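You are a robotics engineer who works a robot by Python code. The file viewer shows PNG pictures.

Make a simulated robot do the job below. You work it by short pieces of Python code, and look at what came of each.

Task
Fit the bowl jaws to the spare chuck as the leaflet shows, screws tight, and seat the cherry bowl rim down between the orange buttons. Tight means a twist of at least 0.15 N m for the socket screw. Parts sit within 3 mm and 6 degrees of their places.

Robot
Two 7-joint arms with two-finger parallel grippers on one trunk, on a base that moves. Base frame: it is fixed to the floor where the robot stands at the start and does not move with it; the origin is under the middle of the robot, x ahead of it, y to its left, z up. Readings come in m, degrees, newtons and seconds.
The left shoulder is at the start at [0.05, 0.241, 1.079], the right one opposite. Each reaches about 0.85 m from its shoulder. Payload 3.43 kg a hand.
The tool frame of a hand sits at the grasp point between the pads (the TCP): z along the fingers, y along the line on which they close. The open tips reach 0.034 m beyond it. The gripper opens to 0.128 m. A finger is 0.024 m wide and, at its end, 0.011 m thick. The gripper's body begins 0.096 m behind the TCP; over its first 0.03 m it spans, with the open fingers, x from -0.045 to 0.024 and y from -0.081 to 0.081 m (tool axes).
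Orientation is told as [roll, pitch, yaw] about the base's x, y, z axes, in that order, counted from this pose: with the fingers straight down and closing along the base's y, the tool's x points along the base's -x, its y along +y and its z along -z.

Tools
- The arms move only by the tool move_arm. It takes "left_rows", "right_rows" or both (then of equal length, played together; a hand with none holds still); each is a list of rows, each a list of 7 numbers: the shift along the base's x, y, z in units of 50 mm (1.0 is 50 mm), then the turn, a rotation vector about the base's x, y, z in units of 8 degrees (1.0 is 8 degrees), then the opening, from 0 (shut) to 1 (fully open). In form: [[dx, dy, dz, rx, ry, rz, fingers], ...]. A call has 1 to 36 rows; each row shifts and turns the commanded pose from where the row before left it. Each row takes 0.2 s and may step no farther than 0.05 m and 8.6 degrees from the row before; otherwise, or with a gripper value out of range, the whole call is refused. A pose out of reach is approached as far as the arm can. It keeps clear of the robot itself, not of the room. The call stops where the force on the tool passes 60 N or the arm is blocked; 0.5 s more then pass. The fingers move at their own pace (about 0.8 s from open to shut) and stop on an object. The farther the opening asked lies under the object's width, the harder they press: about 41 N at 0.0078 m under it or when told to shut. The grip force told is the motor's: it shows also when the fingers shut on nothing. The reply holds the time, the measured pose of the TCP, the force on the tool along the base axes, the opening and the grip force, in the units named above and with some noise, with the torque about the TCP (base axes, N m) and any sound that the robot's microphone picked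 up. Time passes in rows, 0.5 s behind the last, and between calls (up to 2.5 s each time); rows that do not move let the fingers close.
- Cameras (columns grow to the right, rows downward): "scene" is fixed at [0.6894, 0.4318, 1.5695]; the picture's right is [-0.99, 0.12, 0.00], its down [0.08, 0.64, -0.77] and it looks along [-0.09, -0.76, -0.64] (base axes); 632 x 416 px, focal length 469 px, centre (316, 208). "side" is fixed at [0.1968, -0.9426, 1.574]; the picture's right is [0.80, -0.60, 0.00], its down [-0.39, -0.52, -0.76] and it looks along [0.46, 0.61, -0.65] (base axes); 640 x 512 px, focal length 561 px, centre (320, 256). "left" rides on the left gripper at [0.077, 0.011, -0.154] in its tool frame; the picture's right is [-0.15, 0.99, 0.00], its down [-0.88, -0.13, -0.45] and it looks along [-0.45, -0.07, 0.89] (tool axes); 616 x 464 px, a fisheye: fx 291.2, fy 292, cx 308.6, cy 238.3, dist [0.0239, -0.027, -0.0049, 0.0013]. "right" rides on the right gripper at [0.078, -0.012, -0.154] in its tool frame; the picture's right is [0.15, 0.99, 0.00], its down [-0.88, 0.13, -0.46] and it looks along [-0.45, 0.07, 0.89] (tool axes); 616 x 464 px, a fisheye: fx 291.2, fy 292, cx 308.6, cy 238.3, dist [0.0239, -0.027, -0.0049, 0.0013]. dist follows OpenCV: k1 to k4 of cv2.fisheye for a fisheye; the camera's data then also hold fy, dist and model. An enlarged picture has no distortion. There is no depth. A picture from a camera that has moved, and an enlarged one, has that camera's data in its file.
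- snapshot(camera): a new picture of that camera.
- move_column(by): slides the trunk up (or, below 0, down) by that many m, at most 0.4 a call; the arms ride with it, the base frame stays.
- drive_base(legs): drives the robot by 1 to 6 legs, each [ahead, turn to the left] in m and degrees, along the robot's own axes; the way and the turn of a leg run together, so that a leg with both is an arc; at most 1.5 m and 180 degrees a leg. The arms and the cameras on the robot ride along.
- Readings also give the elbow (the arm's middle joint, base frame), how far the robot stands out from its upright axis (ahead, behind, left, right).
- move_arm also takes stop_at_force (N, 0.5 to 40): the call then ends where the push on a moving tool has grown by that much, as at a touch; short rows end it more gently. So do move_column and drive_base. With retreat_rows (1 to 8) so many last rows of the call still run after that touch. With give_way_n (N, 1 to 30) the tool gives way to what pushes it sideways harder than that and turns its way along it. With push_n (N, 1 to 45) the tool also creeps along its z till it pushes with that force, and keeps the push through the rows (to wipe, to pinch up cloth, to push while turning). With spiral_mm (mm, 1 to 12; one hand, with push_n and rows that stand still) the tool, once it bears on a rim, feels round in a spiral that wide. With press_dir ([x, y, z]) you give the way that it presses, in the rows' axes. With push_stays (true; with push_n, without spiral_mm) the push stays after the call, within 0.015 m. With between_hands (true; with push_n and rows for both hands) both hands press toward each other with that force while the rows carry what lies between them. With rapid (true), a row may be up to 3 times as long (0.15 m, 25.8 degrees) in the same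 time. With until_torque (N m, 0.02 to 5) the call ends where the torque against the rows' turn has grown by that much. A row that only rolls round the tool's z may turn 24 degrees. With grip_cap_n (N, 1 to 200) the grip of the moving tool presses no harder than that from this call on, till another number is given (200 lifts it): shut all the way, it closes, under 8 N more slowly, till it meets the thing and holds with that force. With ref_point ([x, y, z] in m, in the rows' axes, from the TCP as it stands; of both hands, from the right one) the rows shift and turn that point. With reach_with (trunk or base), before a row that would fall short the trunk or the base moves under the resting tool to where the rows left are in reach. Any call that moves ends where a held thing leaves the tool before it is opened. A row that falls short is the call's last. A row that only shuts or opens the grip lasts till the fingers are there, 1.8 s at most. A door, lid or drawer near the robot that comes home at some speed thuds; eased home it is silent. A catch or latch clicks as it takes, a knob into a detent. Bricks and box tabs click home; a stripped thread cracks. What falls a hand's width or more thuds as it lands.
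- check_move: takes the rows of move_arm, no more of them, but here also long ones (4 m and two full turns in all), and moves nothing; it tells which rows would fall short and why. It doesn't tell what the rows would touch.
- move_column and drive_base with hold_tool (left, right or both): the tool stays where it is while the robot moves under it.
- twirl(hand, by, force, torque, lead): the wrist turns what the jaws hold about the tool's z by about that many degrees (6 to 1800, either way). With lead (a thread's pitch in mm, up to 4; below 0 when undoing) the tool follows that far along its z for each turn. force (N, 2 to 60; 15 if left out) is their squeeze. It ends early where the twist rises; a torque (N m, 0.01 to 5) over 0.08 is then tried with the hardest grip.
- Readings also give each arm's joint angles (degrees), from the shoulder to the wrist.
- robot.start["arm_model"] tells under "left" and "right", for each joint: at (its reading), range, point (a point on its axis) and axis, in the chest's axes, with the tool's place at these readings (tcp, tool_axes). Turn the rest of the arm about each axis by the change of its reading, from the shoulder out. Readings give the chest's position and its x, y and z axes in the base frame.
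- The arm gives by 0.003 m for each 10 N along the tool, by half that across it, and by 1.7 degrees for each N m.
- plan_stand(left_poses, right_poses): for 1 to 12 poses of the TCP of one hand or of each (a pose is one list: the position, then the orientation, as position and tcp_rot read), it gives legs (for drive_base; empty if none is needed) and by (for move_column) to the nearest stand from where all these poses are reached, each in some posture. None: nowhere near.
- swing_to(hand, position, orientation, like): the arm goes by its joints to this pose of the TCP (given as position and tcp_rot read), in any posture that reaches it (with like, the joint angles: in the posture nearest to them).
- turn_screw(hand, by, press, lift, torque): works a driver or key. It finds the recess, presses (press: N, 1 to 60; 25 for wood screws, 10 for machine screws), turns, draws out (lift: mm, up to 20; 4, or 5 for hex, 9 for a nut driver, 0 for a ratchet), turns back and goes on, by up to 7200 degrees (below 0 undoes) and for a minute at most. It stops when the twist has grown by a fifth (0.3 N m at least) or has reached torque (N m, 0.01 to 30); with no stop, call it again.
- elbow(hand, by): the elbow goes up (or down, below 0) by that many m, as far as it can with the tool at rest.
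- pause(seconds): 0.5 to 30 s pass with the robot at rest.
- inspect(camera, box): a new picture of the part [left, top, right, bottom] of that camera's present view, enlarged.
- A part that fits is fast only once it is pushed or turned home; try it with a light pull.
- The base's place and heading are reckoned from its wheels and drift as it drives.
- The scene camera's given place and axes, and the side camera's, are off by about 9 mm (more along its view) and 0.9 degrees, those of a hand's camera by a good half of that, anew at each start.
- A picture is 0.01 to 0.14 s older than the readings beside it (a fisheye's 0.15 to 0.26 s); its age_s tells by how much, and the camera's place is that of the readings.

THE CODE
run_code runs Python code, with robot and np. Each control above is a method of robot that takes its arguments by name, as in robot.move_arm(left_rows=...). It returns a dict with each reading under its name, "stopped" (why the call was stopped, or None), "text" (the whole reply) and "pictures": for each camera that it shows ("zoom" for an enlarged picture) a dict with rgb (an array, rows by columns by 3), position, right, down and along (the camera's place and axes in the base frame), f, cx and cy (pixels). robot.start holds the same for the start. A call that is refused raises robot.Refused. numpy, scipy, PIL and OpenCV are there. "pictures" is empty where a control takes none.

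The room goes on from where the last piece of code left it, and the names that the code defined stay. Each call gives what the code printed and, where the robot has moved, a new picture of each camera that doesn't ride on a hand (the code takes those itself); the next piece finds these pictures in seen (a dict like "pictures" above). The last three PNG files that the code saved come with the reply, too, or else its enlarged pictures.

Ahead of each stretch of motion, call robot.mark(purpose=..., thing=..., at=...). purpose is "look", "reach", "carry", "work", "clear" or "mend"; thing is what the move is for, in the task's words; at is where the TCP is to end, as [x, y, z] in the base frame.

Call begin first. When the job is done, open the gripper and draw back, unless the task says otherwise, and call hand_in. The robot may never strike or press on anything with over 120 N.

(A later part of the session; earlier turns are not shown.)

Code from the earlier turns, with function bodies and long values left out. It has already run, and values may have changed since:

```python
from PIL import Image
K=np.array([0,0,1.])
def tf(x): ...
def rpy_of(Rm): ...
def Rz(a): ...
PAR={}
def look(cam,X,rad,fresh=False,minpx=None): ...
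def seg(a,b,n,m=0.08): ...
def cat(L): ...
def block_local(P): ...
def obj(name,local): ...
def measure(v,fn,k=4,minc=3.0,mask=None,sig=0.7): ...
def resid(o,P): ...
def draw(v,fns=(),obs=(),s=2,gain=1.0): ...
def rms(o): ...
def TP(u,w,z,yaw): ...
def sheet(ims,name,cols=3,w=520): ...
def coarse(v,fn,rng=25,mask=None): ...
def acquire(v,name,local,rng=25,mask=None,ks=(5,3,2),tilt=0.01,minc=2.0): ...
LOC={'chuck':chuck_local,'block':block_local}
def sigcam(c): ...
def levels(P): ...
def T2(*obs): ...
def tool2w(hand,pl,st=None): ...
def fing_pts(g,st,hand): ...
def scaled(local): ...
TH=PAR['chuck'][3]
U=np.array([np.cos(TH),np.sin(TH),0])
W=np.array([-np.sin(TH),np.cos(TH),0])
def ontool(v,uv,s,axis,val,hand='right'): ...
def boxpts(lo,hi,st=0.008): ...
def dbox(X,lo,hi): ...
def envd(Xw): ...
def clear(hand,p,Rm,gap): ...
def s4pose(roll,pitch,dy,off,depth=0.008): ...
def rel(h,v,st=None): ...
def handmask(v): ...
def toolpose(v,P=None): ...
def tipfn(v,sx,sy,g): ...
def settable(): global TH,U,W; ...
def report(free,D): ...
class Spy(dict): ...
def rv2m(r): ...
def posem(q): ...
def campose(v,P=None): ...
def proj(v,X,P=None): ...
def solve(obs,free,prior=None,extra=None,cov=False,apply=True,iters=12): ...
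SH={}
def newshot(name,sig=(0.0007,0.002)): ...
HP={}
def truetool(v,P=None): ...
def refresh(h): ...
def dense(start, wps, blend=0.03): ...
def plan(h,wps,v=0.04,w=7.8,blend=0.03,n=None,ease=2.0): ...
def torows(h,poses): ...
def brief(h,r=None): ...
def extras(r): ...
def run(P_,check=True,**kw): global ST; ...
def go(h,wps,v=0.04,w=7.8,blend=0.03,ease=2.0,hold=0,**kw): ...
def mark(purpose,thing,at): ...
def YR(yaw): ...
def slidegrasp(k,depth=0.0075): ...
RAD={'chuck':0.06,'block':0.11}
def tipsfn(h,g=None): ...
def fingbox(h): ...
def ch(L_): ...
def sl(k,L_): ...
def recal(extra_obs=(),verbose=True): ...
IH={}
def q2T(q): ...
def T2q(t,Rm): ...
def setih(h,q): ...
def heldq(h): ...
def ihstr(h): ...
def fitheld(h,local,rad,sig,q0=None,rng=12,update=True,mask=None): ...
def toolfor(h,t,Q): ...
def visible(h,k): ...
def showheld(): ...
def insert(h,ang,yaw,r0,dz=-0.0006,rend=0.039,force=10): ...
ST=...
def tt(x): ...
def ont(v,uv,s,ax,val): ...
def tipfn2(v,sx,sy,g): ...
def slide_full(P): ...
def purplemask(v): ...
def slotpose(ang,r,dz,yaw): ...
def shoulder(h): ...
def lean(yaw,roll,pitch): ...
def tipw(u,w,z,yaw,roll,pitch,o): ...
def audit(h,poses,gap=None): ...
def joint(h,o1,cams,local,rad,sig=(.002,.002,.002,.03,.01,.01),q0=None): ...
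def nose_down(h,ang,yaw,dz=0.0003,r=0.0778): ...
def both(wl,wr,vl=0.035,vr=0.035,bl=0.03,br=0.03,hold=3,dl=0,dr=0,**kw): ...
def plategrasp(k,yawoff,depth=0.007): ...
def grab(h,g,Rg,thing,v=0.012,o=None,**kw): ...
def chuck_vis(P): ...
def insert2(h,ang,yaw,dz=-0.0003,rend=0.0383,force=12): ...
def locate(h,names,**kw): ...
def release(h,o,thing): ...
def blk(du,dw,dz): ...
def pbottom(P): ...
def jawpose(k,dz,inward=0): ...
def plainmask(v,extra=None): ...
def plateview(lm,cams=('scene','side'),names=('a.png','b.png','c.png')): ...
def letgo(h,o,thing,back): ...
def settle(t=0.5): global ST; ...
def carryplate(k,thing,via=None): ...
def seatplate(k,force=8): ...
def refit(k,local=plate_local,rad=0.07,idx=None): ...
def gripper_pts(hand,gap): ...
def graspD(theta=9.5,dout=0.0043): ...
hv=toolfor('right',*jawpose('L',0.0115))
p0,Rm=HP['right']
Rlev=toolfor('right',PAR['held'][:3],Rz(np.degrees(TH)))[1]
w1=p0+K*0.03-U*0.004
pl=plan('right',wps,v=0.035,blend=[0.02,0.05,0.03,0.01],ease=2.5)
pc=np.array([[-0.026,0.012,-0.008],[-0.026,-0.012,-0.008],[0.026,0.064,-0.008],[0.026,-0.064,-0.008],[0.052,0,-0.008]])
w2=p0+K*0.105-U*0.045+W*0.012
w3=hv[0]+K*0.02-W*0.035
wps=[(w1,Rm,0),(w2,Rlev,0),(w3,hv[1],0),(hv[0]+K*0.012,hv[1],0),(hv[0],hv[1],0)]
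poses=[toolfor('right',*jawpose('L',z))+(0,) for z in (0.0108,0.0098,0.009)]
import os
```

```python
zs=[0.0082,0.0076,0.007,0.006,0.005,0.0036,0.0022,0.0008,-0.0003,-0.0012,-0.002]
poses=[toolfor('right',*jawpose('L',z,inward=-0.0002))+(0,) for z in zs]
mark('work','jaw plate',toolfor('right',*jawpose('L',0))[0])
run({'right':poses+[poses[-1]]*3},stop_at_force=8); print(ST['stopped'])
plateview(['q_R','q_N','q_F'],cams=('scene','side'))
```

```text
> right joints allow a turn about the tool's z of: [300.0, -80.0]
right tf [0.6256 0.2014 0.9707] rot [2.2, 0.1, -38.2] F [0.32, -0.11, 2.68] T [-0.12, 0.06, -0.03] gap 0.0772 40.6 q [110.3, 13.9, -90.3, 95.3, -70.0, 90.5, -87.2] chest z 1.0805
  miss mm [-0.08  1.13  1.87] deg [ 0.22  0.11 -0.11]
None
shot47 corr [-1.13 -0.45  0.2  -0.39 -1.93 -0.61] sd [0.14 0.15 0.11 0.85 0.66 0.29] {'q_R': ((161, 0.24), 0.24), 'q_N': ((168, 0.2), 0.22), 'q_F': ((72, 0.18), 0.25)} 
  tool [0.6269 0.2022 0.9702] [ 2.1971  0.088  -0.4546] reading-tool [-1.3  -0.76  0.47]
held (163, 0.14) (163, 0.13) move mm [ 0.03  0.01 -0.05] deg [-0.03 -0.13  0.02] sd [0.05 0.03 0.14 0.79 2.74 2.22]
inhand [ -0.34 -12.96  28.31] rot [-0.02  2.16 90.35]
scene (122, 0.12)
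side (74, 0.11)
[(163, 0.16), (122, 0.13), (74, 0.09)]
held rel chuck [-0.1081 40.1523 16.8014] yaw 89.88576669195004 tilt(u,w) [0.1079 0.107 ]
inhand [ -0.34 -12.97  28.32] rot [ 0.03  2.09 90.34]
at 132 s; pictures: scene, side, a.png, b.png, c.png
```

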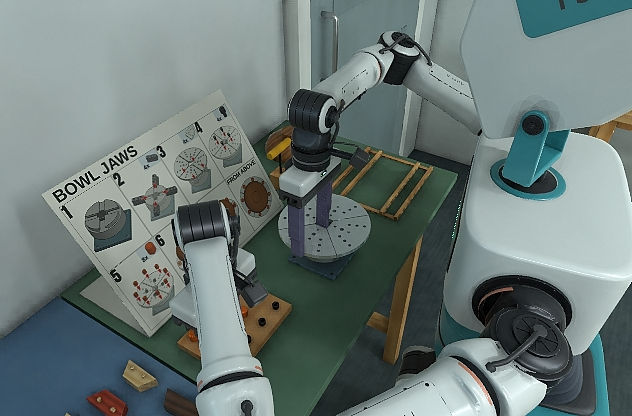

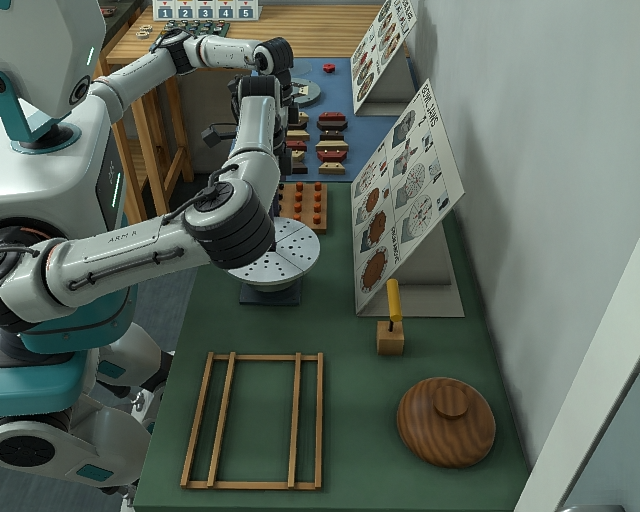

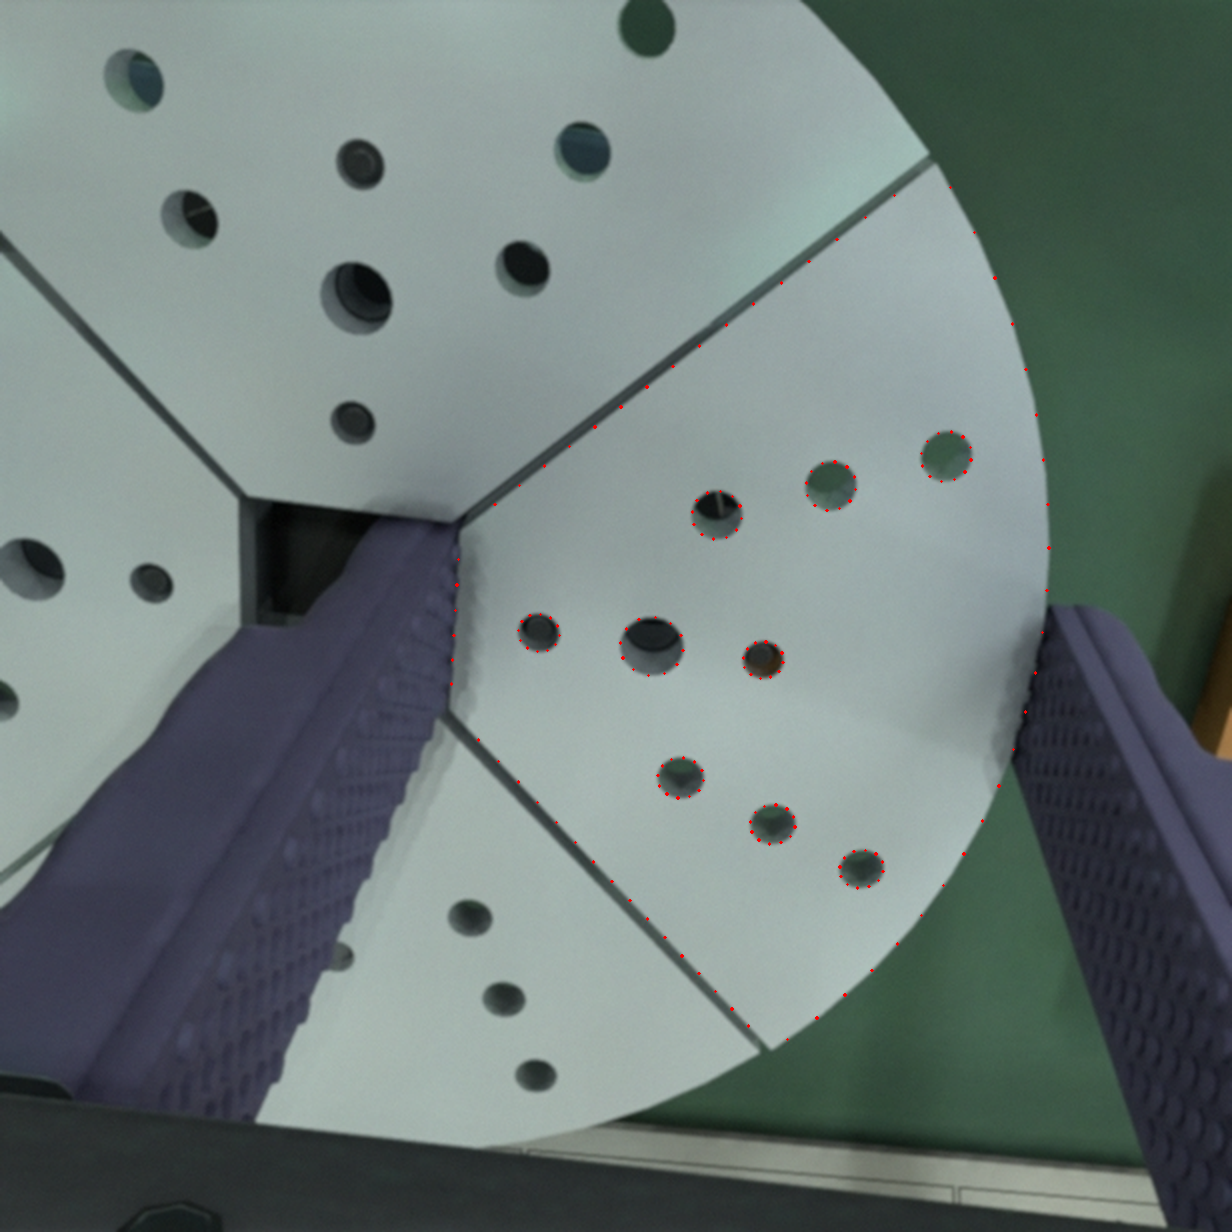

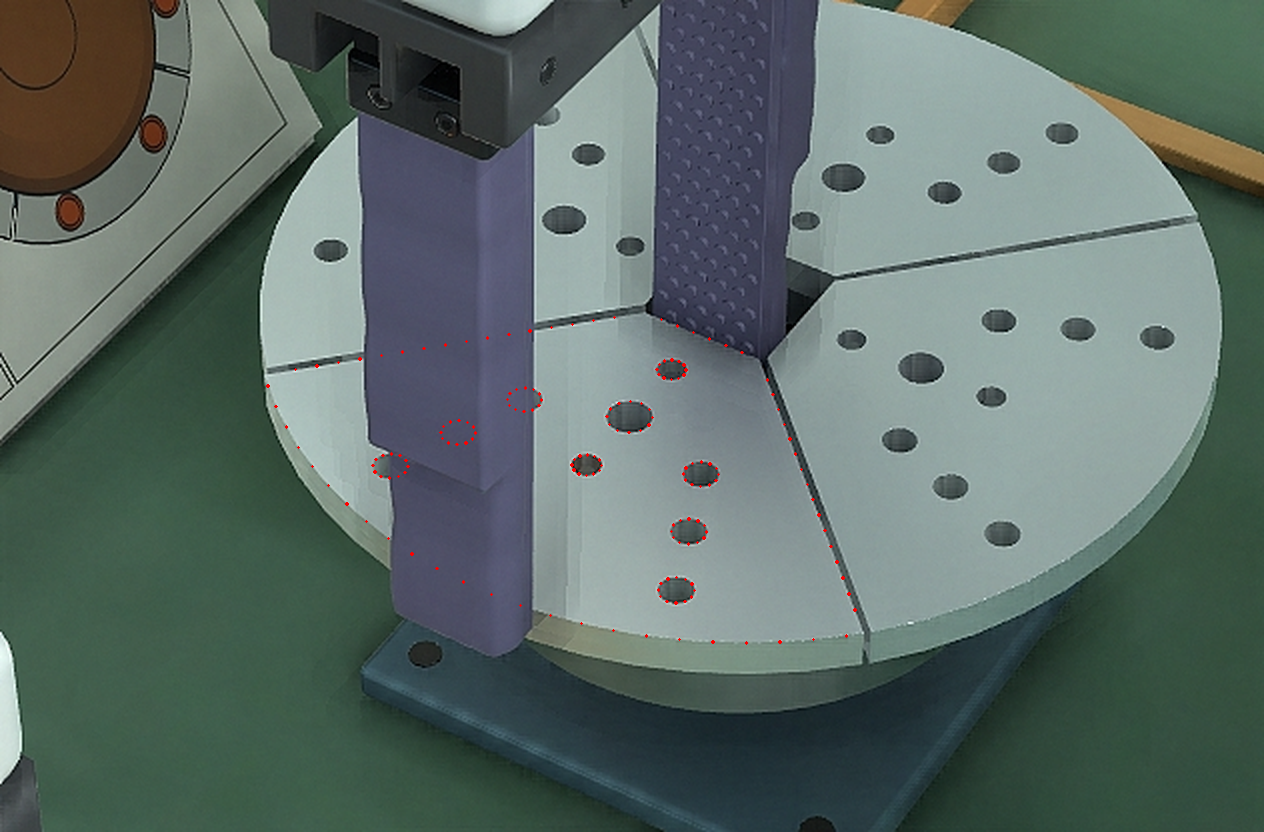

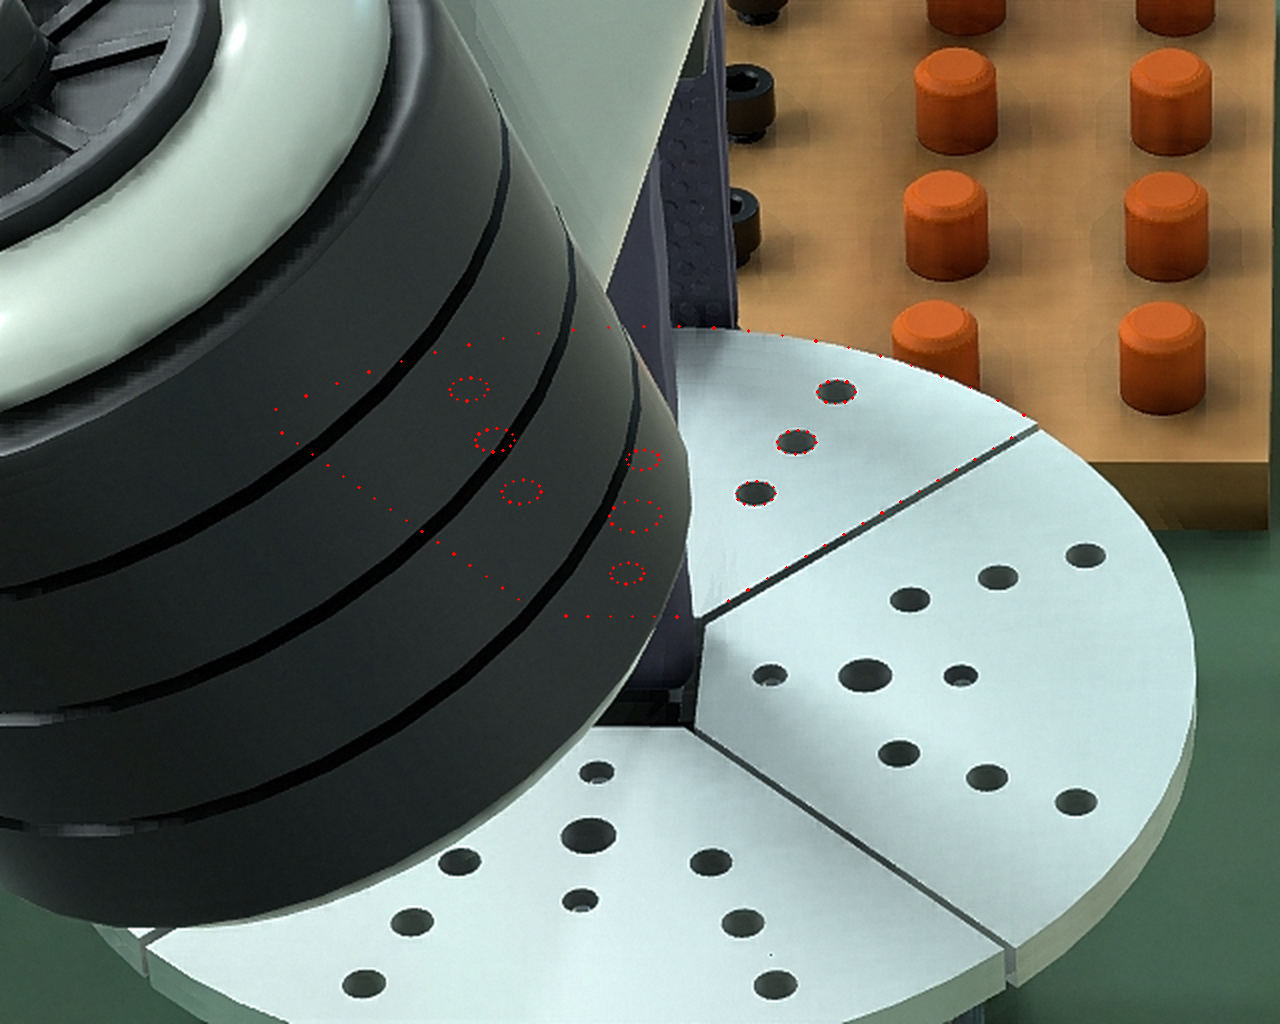

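```python
PAR['q_L']=PAR['held'].copy(); LOC['q_L']=LOC['q_R']; RAD['q_L']=RAD['q_R']
letgo('right',0.68,'jaw plate',K*0.0015)
z=robot.inspect(camera='scene',box=[135,90,295,250])['pictures']['zoom']
Image.fromarray(z['rgb']).resize((1264,int(1264*z['rgb'].shape[0]/z['rgb'].shape[1])),Image.LANCZOS).save('a.png')
z=robot.inspect(camera='scene',box=[170,95,255,195])['pictures']['zoom']
Image.fromarray(z['rgb']).resize((1264,int(1264*z['rgb'].shape[0]/z['rgb'].shape[1])),Image.LANCZOS).save('b.png')
v=look('left',blk(-0.042,0.063,0.0125),0.06); draw(v,[tipsfn('left')],gain=1.6).save('c.png')
```

```text
> right joints allow a turn about the tool's z of: [300.0, -80.0]
right tf [0.6256 0.2014 0.9706] rot [2.2, 0.0, -38.2] F [0.6, -0.4, -1.3] T [-0.01, 0.0, 0.04] gap 0.0869 0.0 q [110.3, 13.8, -90.3, 95.3, -70.0, 90.5, -87.1] chest z 1.0804
  miss mm [ 0.35  0.93 -1.94] deg [0.   0.11 0.04]
at 133 s; pictures: scene, side, a.png, b.png, c.png
```

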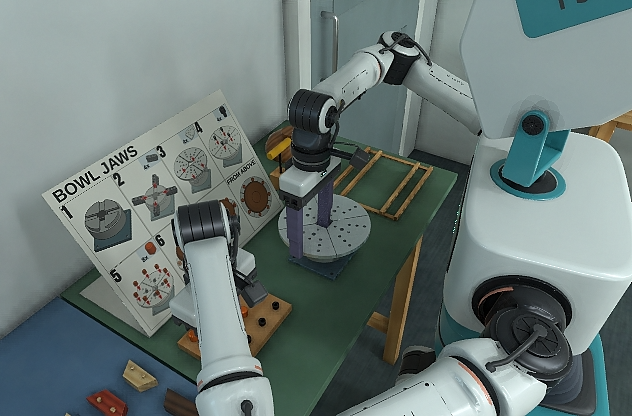

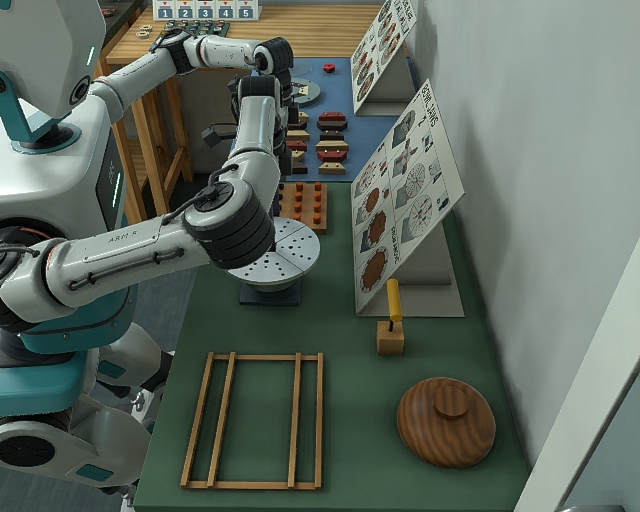

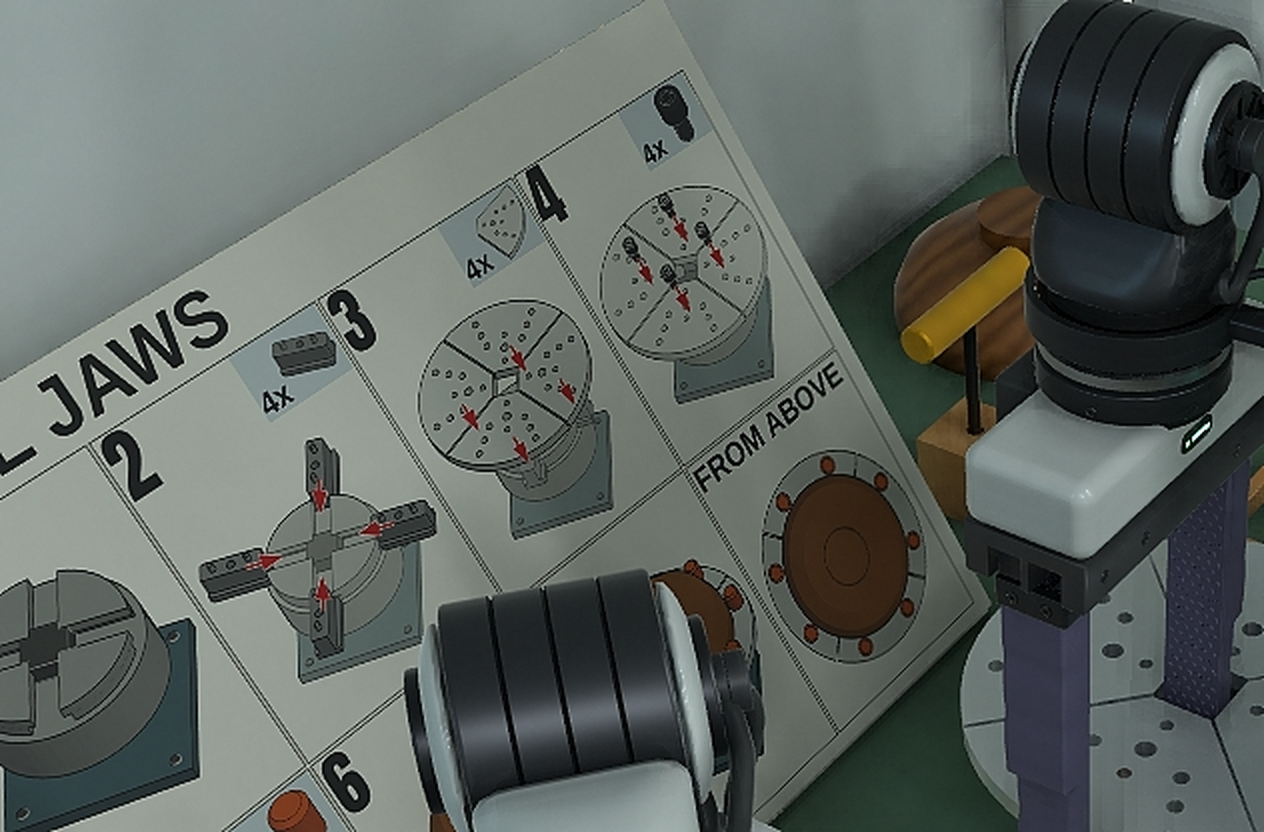

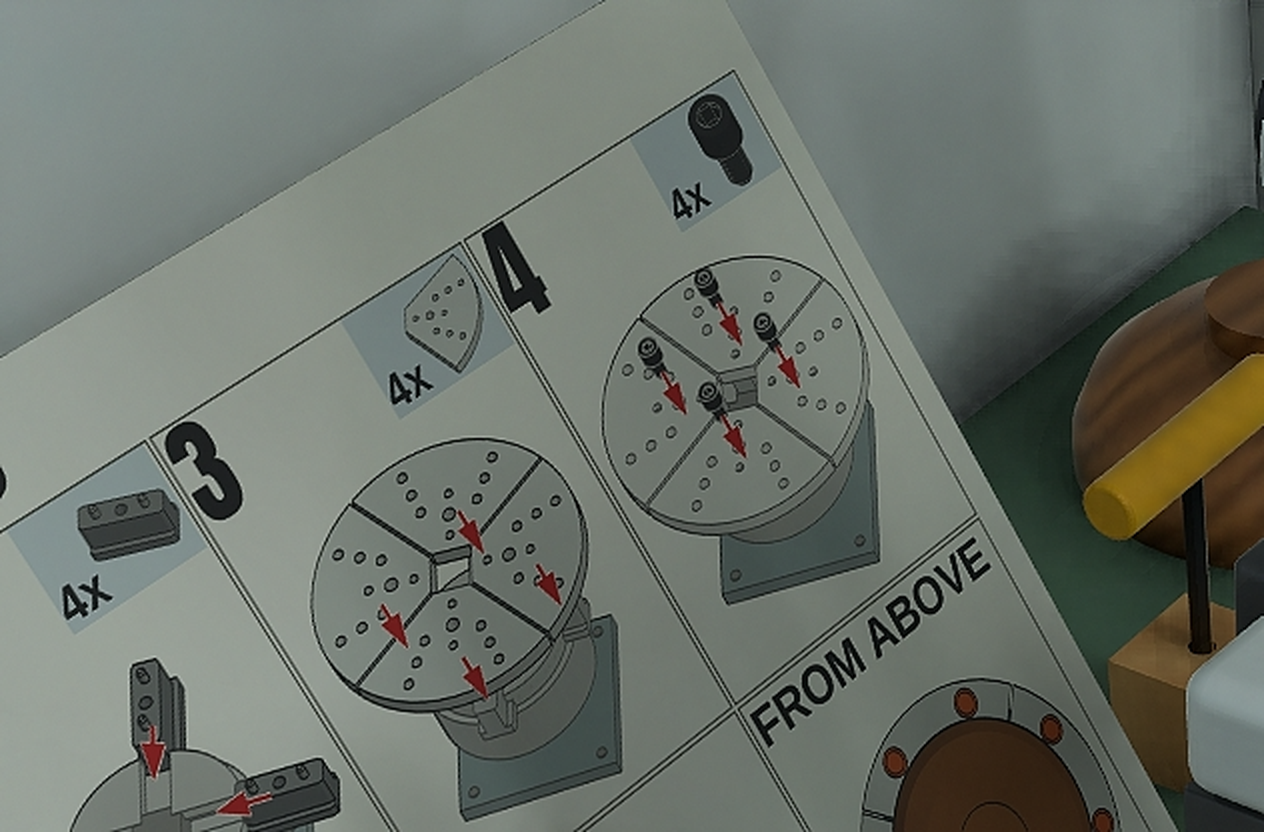

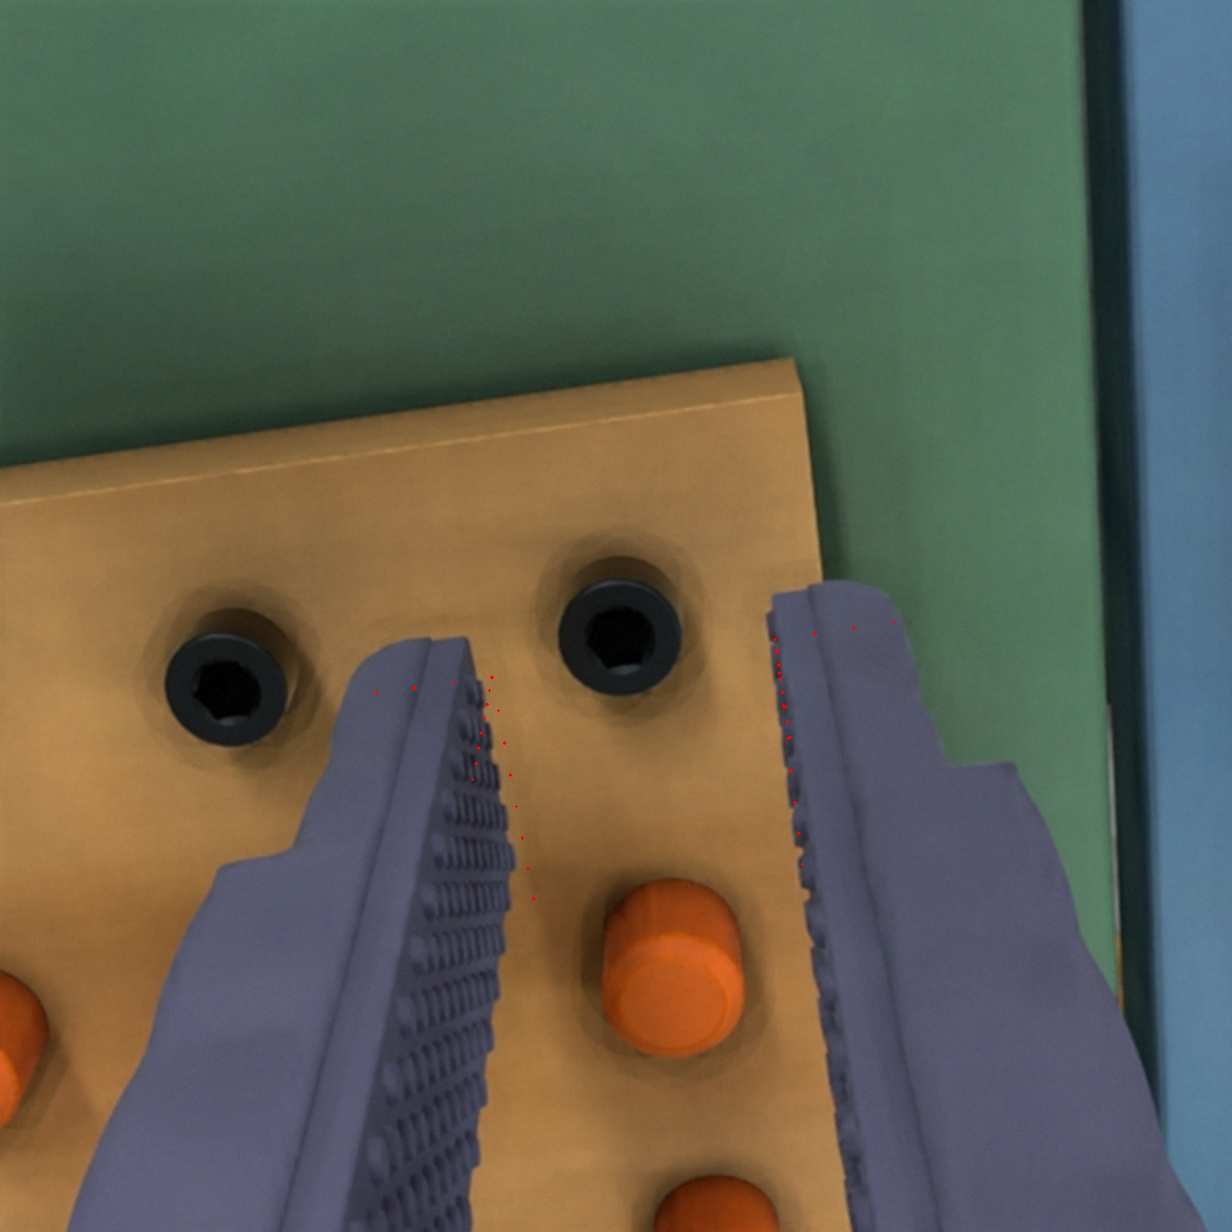

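```python
refresh('left'); print(tf(HP['left'][0]))
v1=look('side',blk(-0.021,0.042,0.01),0.04,fresh=True,minpx=40); draw(v1,[obj('block',block_local)],gain=1.6).save('a.png')
v2=look('scene',blk(-0.042,-0.042,0.01),0.04,fresh=True,minpx=40); draw(v2,[obj('block',block_local)],gain=1.8).save('b.png')
v3=look('right',blk(-0.021,0.0,0.01),0.075); draw(v3,[obj('block',block_local)],gain=1.8).save('c.png')
```

```text
[0.6257 0.4554 0.9345]
at 133 s; pictures: a.png, b.png, c.png
```

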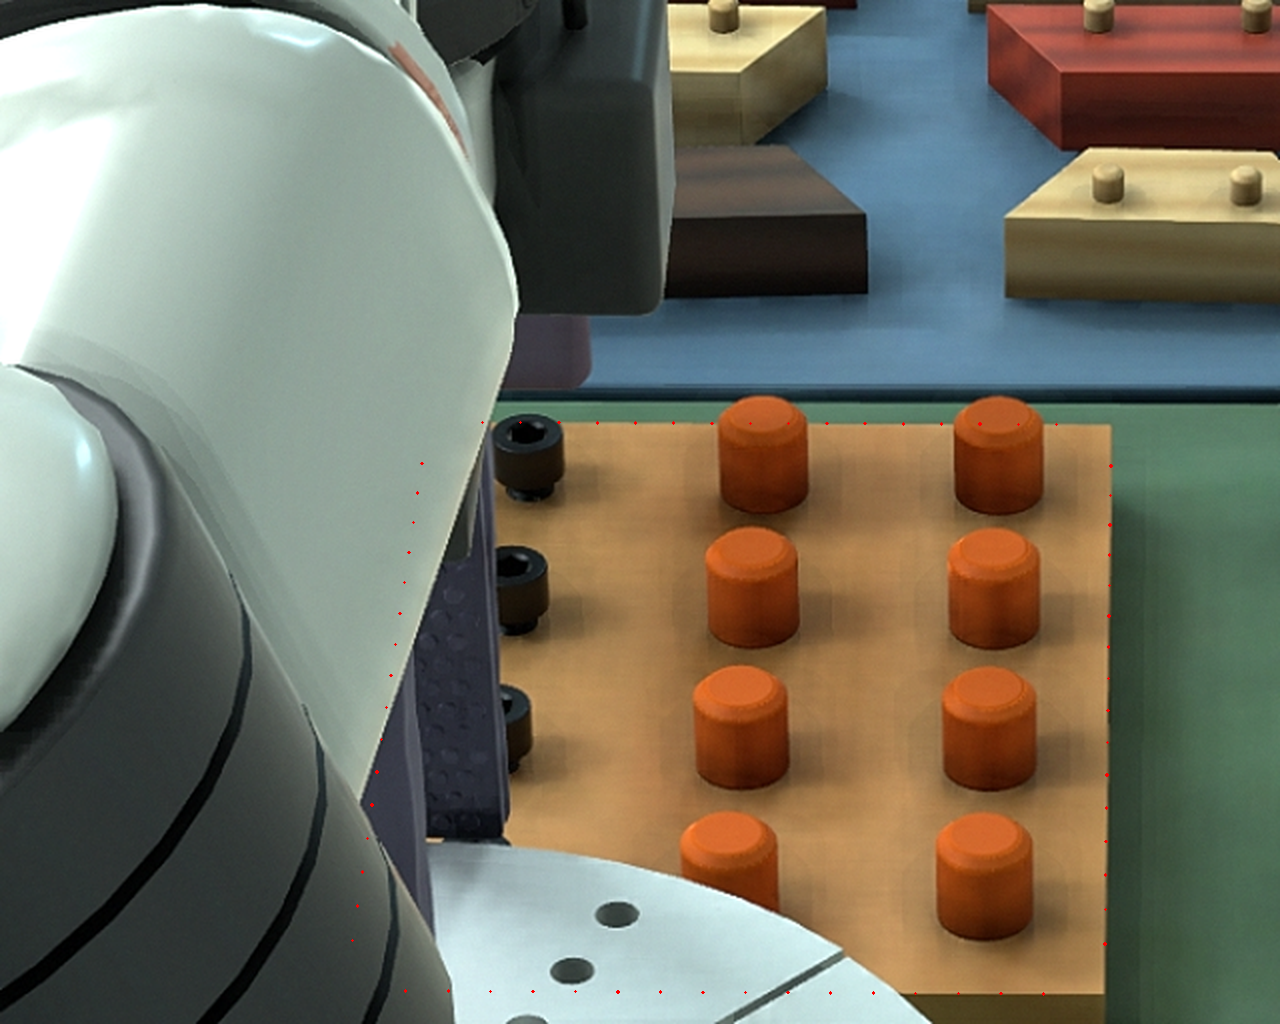

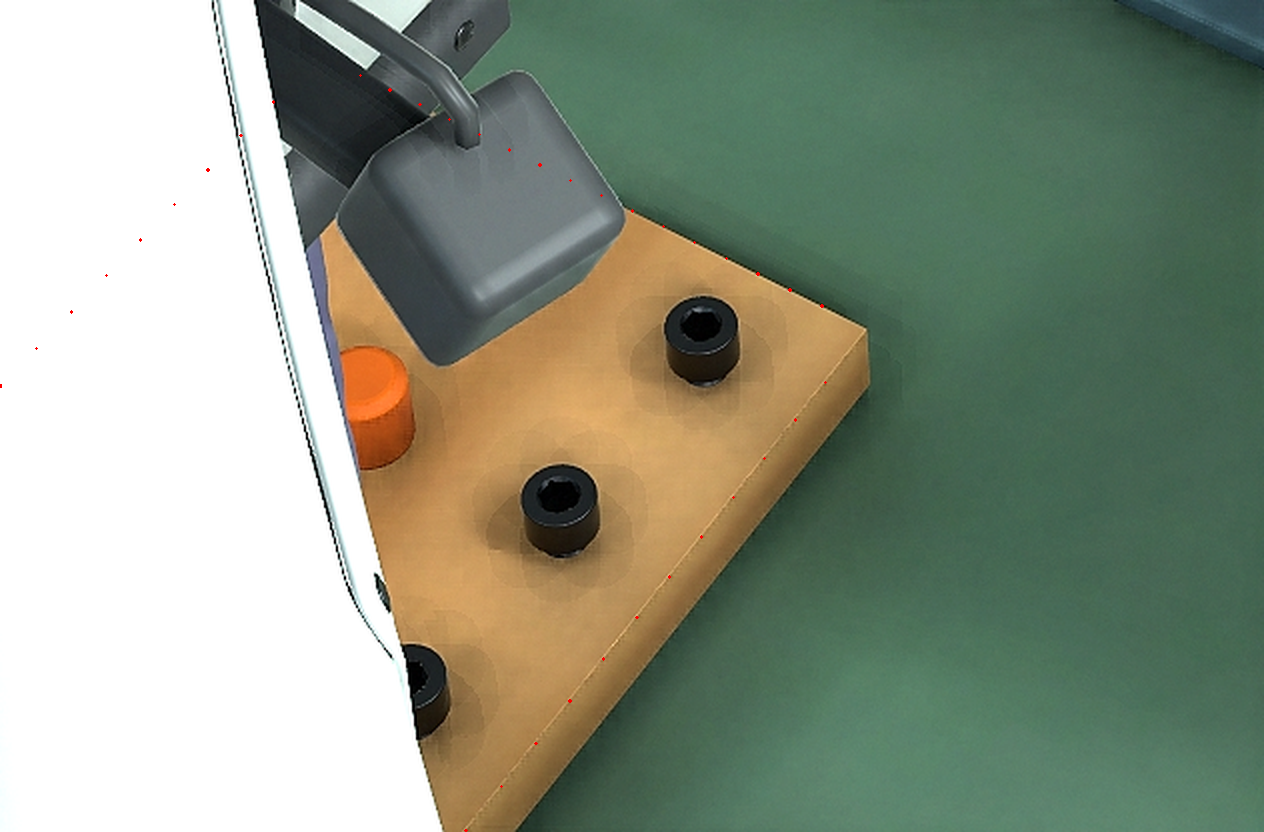

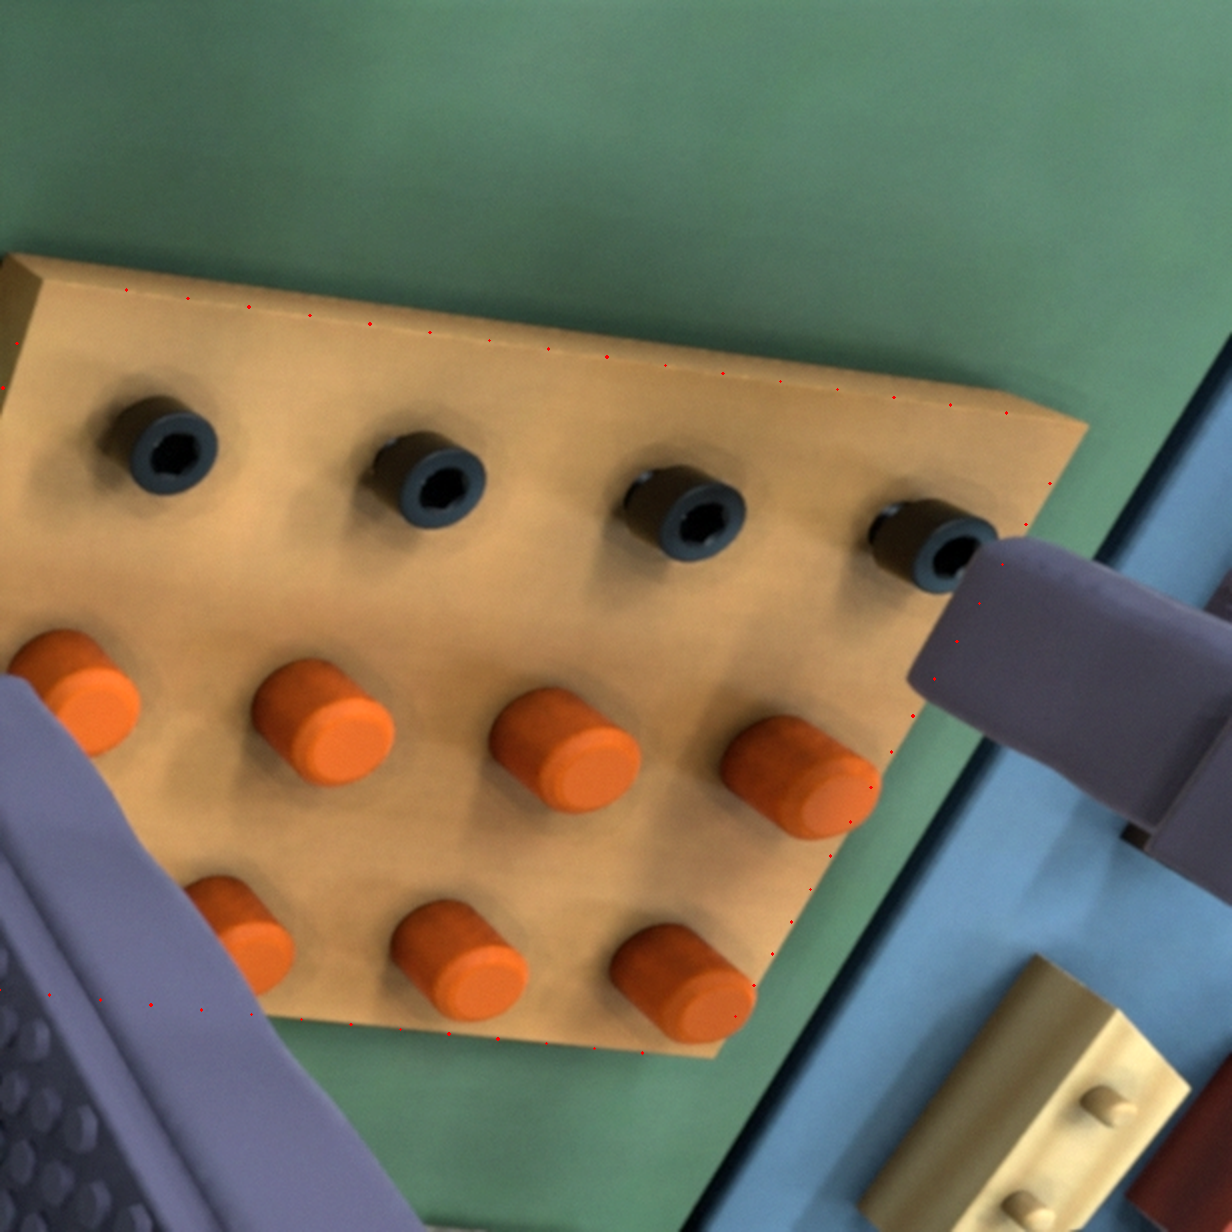

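```python
from scipy.spatial import ConvexHull
PAR['scd']=np.array([0.0065,0.008]); PAR['btd']=np.array([0.008,0.0155,0.002,0.002])
def rings(kind,P):
    if kind=='sc': r,h=P['scd']; return [(r,0.),(r,-h)]
    r,h,cr,ch=P['btd']; return [(r,-ch),(r,-h),(r-cr,0.)]
def sil(v,q,kind,n=36,skipnear=None):
    t,Q=posem(q); c=(campose(v)[0]-t)@Q; ph=np.degrees(np.arctan2(c[1],c[0])); d=np.hypot(c[0],c[1]); rs=rings(kind,PAR)
    A=np.arange(0,360,360/n); items=[(i,ph+a) for i in range(len(rs)) for a in A]
    def pts(items,rs):
        a=np.radians([x[1] for x in items]); r=np.array([rs[x[0]][0] for x in items]); z=np.array([rs[x[0]][1] for x in items])
        return np.c_[r*np.cos(a),r*np.sin(a),z],np.c_[-np.sin(a),np.cos(a),0*a]
    p=proj(v,pts(items,rs)[0]@Q.T+t); hv_=ConvexHull(p).vertices; keep=[items[i] for i in hv_]
    if kind=='sc': keep=[k for k in keep if not(k[0]==1 and abs((k[1]-ph+180)%360-180)<45 and d>0.6*c[2])]
    sides=[ph+s*np.degrees(np.arccos(rs[0][0]/d)) for s in(1,-1)] if d>0.25*c[2] else []
    def local(P):
        rs=rings(kind,P); L_=[pts(keep,rs)]
        for a in np.radians(sides):
            x,y=rs[0][0]*np.cos(a),rs[0][0]*np.sin(a); L_.append(seg([x,y,rs[0][1]],[x,y,rs[1][1]],4,0.2))
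        return cat(L_)
    return local
ITEM={}
for j,dw in enumerate((-0.063,-0.021,0.021,0.063)):
    ITEM['sc%d'%j]='sc'; PAR['sc%d'%j]=np.r_[blk(-0.042,dw,0.0125),TH,0,0]
    for i,du in enumerate((0,0.042)):
        ITEM['bt%d%d'%(i,j)]='bt'; PAR['bt%d%d'%(i,j)]=np.r_[blk(du,dw,0.016),TH,0,0]
def inview(v,k,m=25):
    p=proj(v,PAR[k][:3])[0]; H,Wd=v['rgb'].shape[:2]; return m<p[0]<Wd-m and m<p[1]<H-m
def itemobs(v,ks,k=4,mask=None):
    return [dict(measure(v,obj(n,sil(v,PAR[n],ITEM[n])),k,minc=3,mask=mask),name=n) for n in ks if inview(v,n)]
vl=look('left',blk(-0.03,0.035,0.01),0.06); vl['extra']=newshot('tl',(0.001,0.003)); v3['extra']=newshot('tr',(0.001,0.003))
sets=[(v1,['sc3','bt03','bt02','bt01','bt13','bt12','bt11','bt10']),(v2,['sc0','sc1']),(v3,['sc0','sc1','sc2','bt01','bt02','bt03','bt12','bt13']),(vl,['sc3','sc2','sc1','bt03','bt01'])]
q0={k:PAR[k].copy() for k in ITEM}
for kk in (9,6,3,2):
    obs=sum([itemobs(v,ks,kk if v['cam'] in('left','right') else min(kk,4),handmask(v)) for v,ks in sets],[])
    free={k:[0,1,2] for k in ITEM}; free.update({'tl':None,'tr':None,'scd':None,'btd':[0,1,3]})
    pr={k:(q0[k],np.array([.0003,.0003,.001,1,1,1])) for k in ITEM}; pr.update({n:(np.zeros(6),SH[n]) for n in('tl','tr')})
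    sc=[k for k in ITEM if ITEM[k]=='sc']; bt=[k for k in ITEM if ITEM[k]=='bt']
    ex=lambda P:np.r_[[(P[k][2]-P['sc0'][2])/5e-5 for k in sc[1:]],[(P[k][2]-P['bt00'][2])/5e-5 for k in bt[1:]]]
    solve(obs,free,pr,extra=ex)
print([(o['v']['cam'],o['name'],rms(o)) for o in obs])
t,Q=posem(PAR['block'])
for k in ITEM: print(k,np.round((PAR[k][:3]-t)@Q*1000,2))
print(PAR['scd'],PAR['btd'],PAR['tl']*1000,PAR['tr']*1000)
for (v,ks),n in zip([sets[0],sets[2],sets[3]],'abc'): draw(v,[obj(k,sil(v,PAR[k],ITEM[k])) for k in ks],gain=1.6).save(n+'.png')
```

```text
[('side', 'sc3', (37, 0.31)), ('side', 'bt03', (48, 0.15)), ('side', 'bt02', (48, 0.11)), ('side', 'bt01', (48, 0.09)), ('side', 'bt13', (48, 0.13)), ('side', 'bt12', (48, 0.1)), ('side', 'bt11', (48, 0.12)), ('side', 'bt10', (48, 0.09)), ('scene', 'sc0', (37, 0.13)), ('scene', 'sc1', (37, 0.13)), ('right', 'sc0', (35, 0.15)), ('right', 'sc1', (36, 0.07)), ('right', 'sc2', (36, 0.17)), ('right', 'bt01', (46, 0.12)), ('right', 'bt02', (48, 0.17)), ('right', 'bt03', (48, 0.15)), ('right', 'bt12', (48, 0.1)), ('right', 'bt13', (48, 0.09)), ('left', 'sc3', (41, 0.34)), ('left', 'sc2', (44, 0.33)), ('left', 'sc1', (43, 0.24)), ('left', 'bt03', (43, 0.21)), ('left', 'bt01', (45, 0.21))]
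sc0 [-41.92 -63.    11.92]
bt00 [  0.   -63.    16.21]
bt10 [ 42.11 -63.11  16.2 ]
sc1 [-41.92 -21.01  11.94]
bt01 [  0.08 -21.04  16.2 ]
bt11 [ 42.08 -21.1   16.2 ]
sc2 [-41.87  21.06  11.91]
bt02 [ 0.09 20.97 16.21]
bt12 [42.07 20.9  16.21]
sc3 [-41.85  63.04  11.92]
bt03 [ 0.09 62.97 16.22]
bt13 [42.08 62.96 16.21]
[0.0063 0.0081] [0.0079 0.0161 0.002  0.0021] [ 0.6424 -0.0058 -1.3113 -2.6338 -0.5687 -1.5354] [-0.7585 -0.5135  0.4295 -0.6149 -0.0498 -0.8422]
at 133 s; pictures: a.png, b.png, c.png
```

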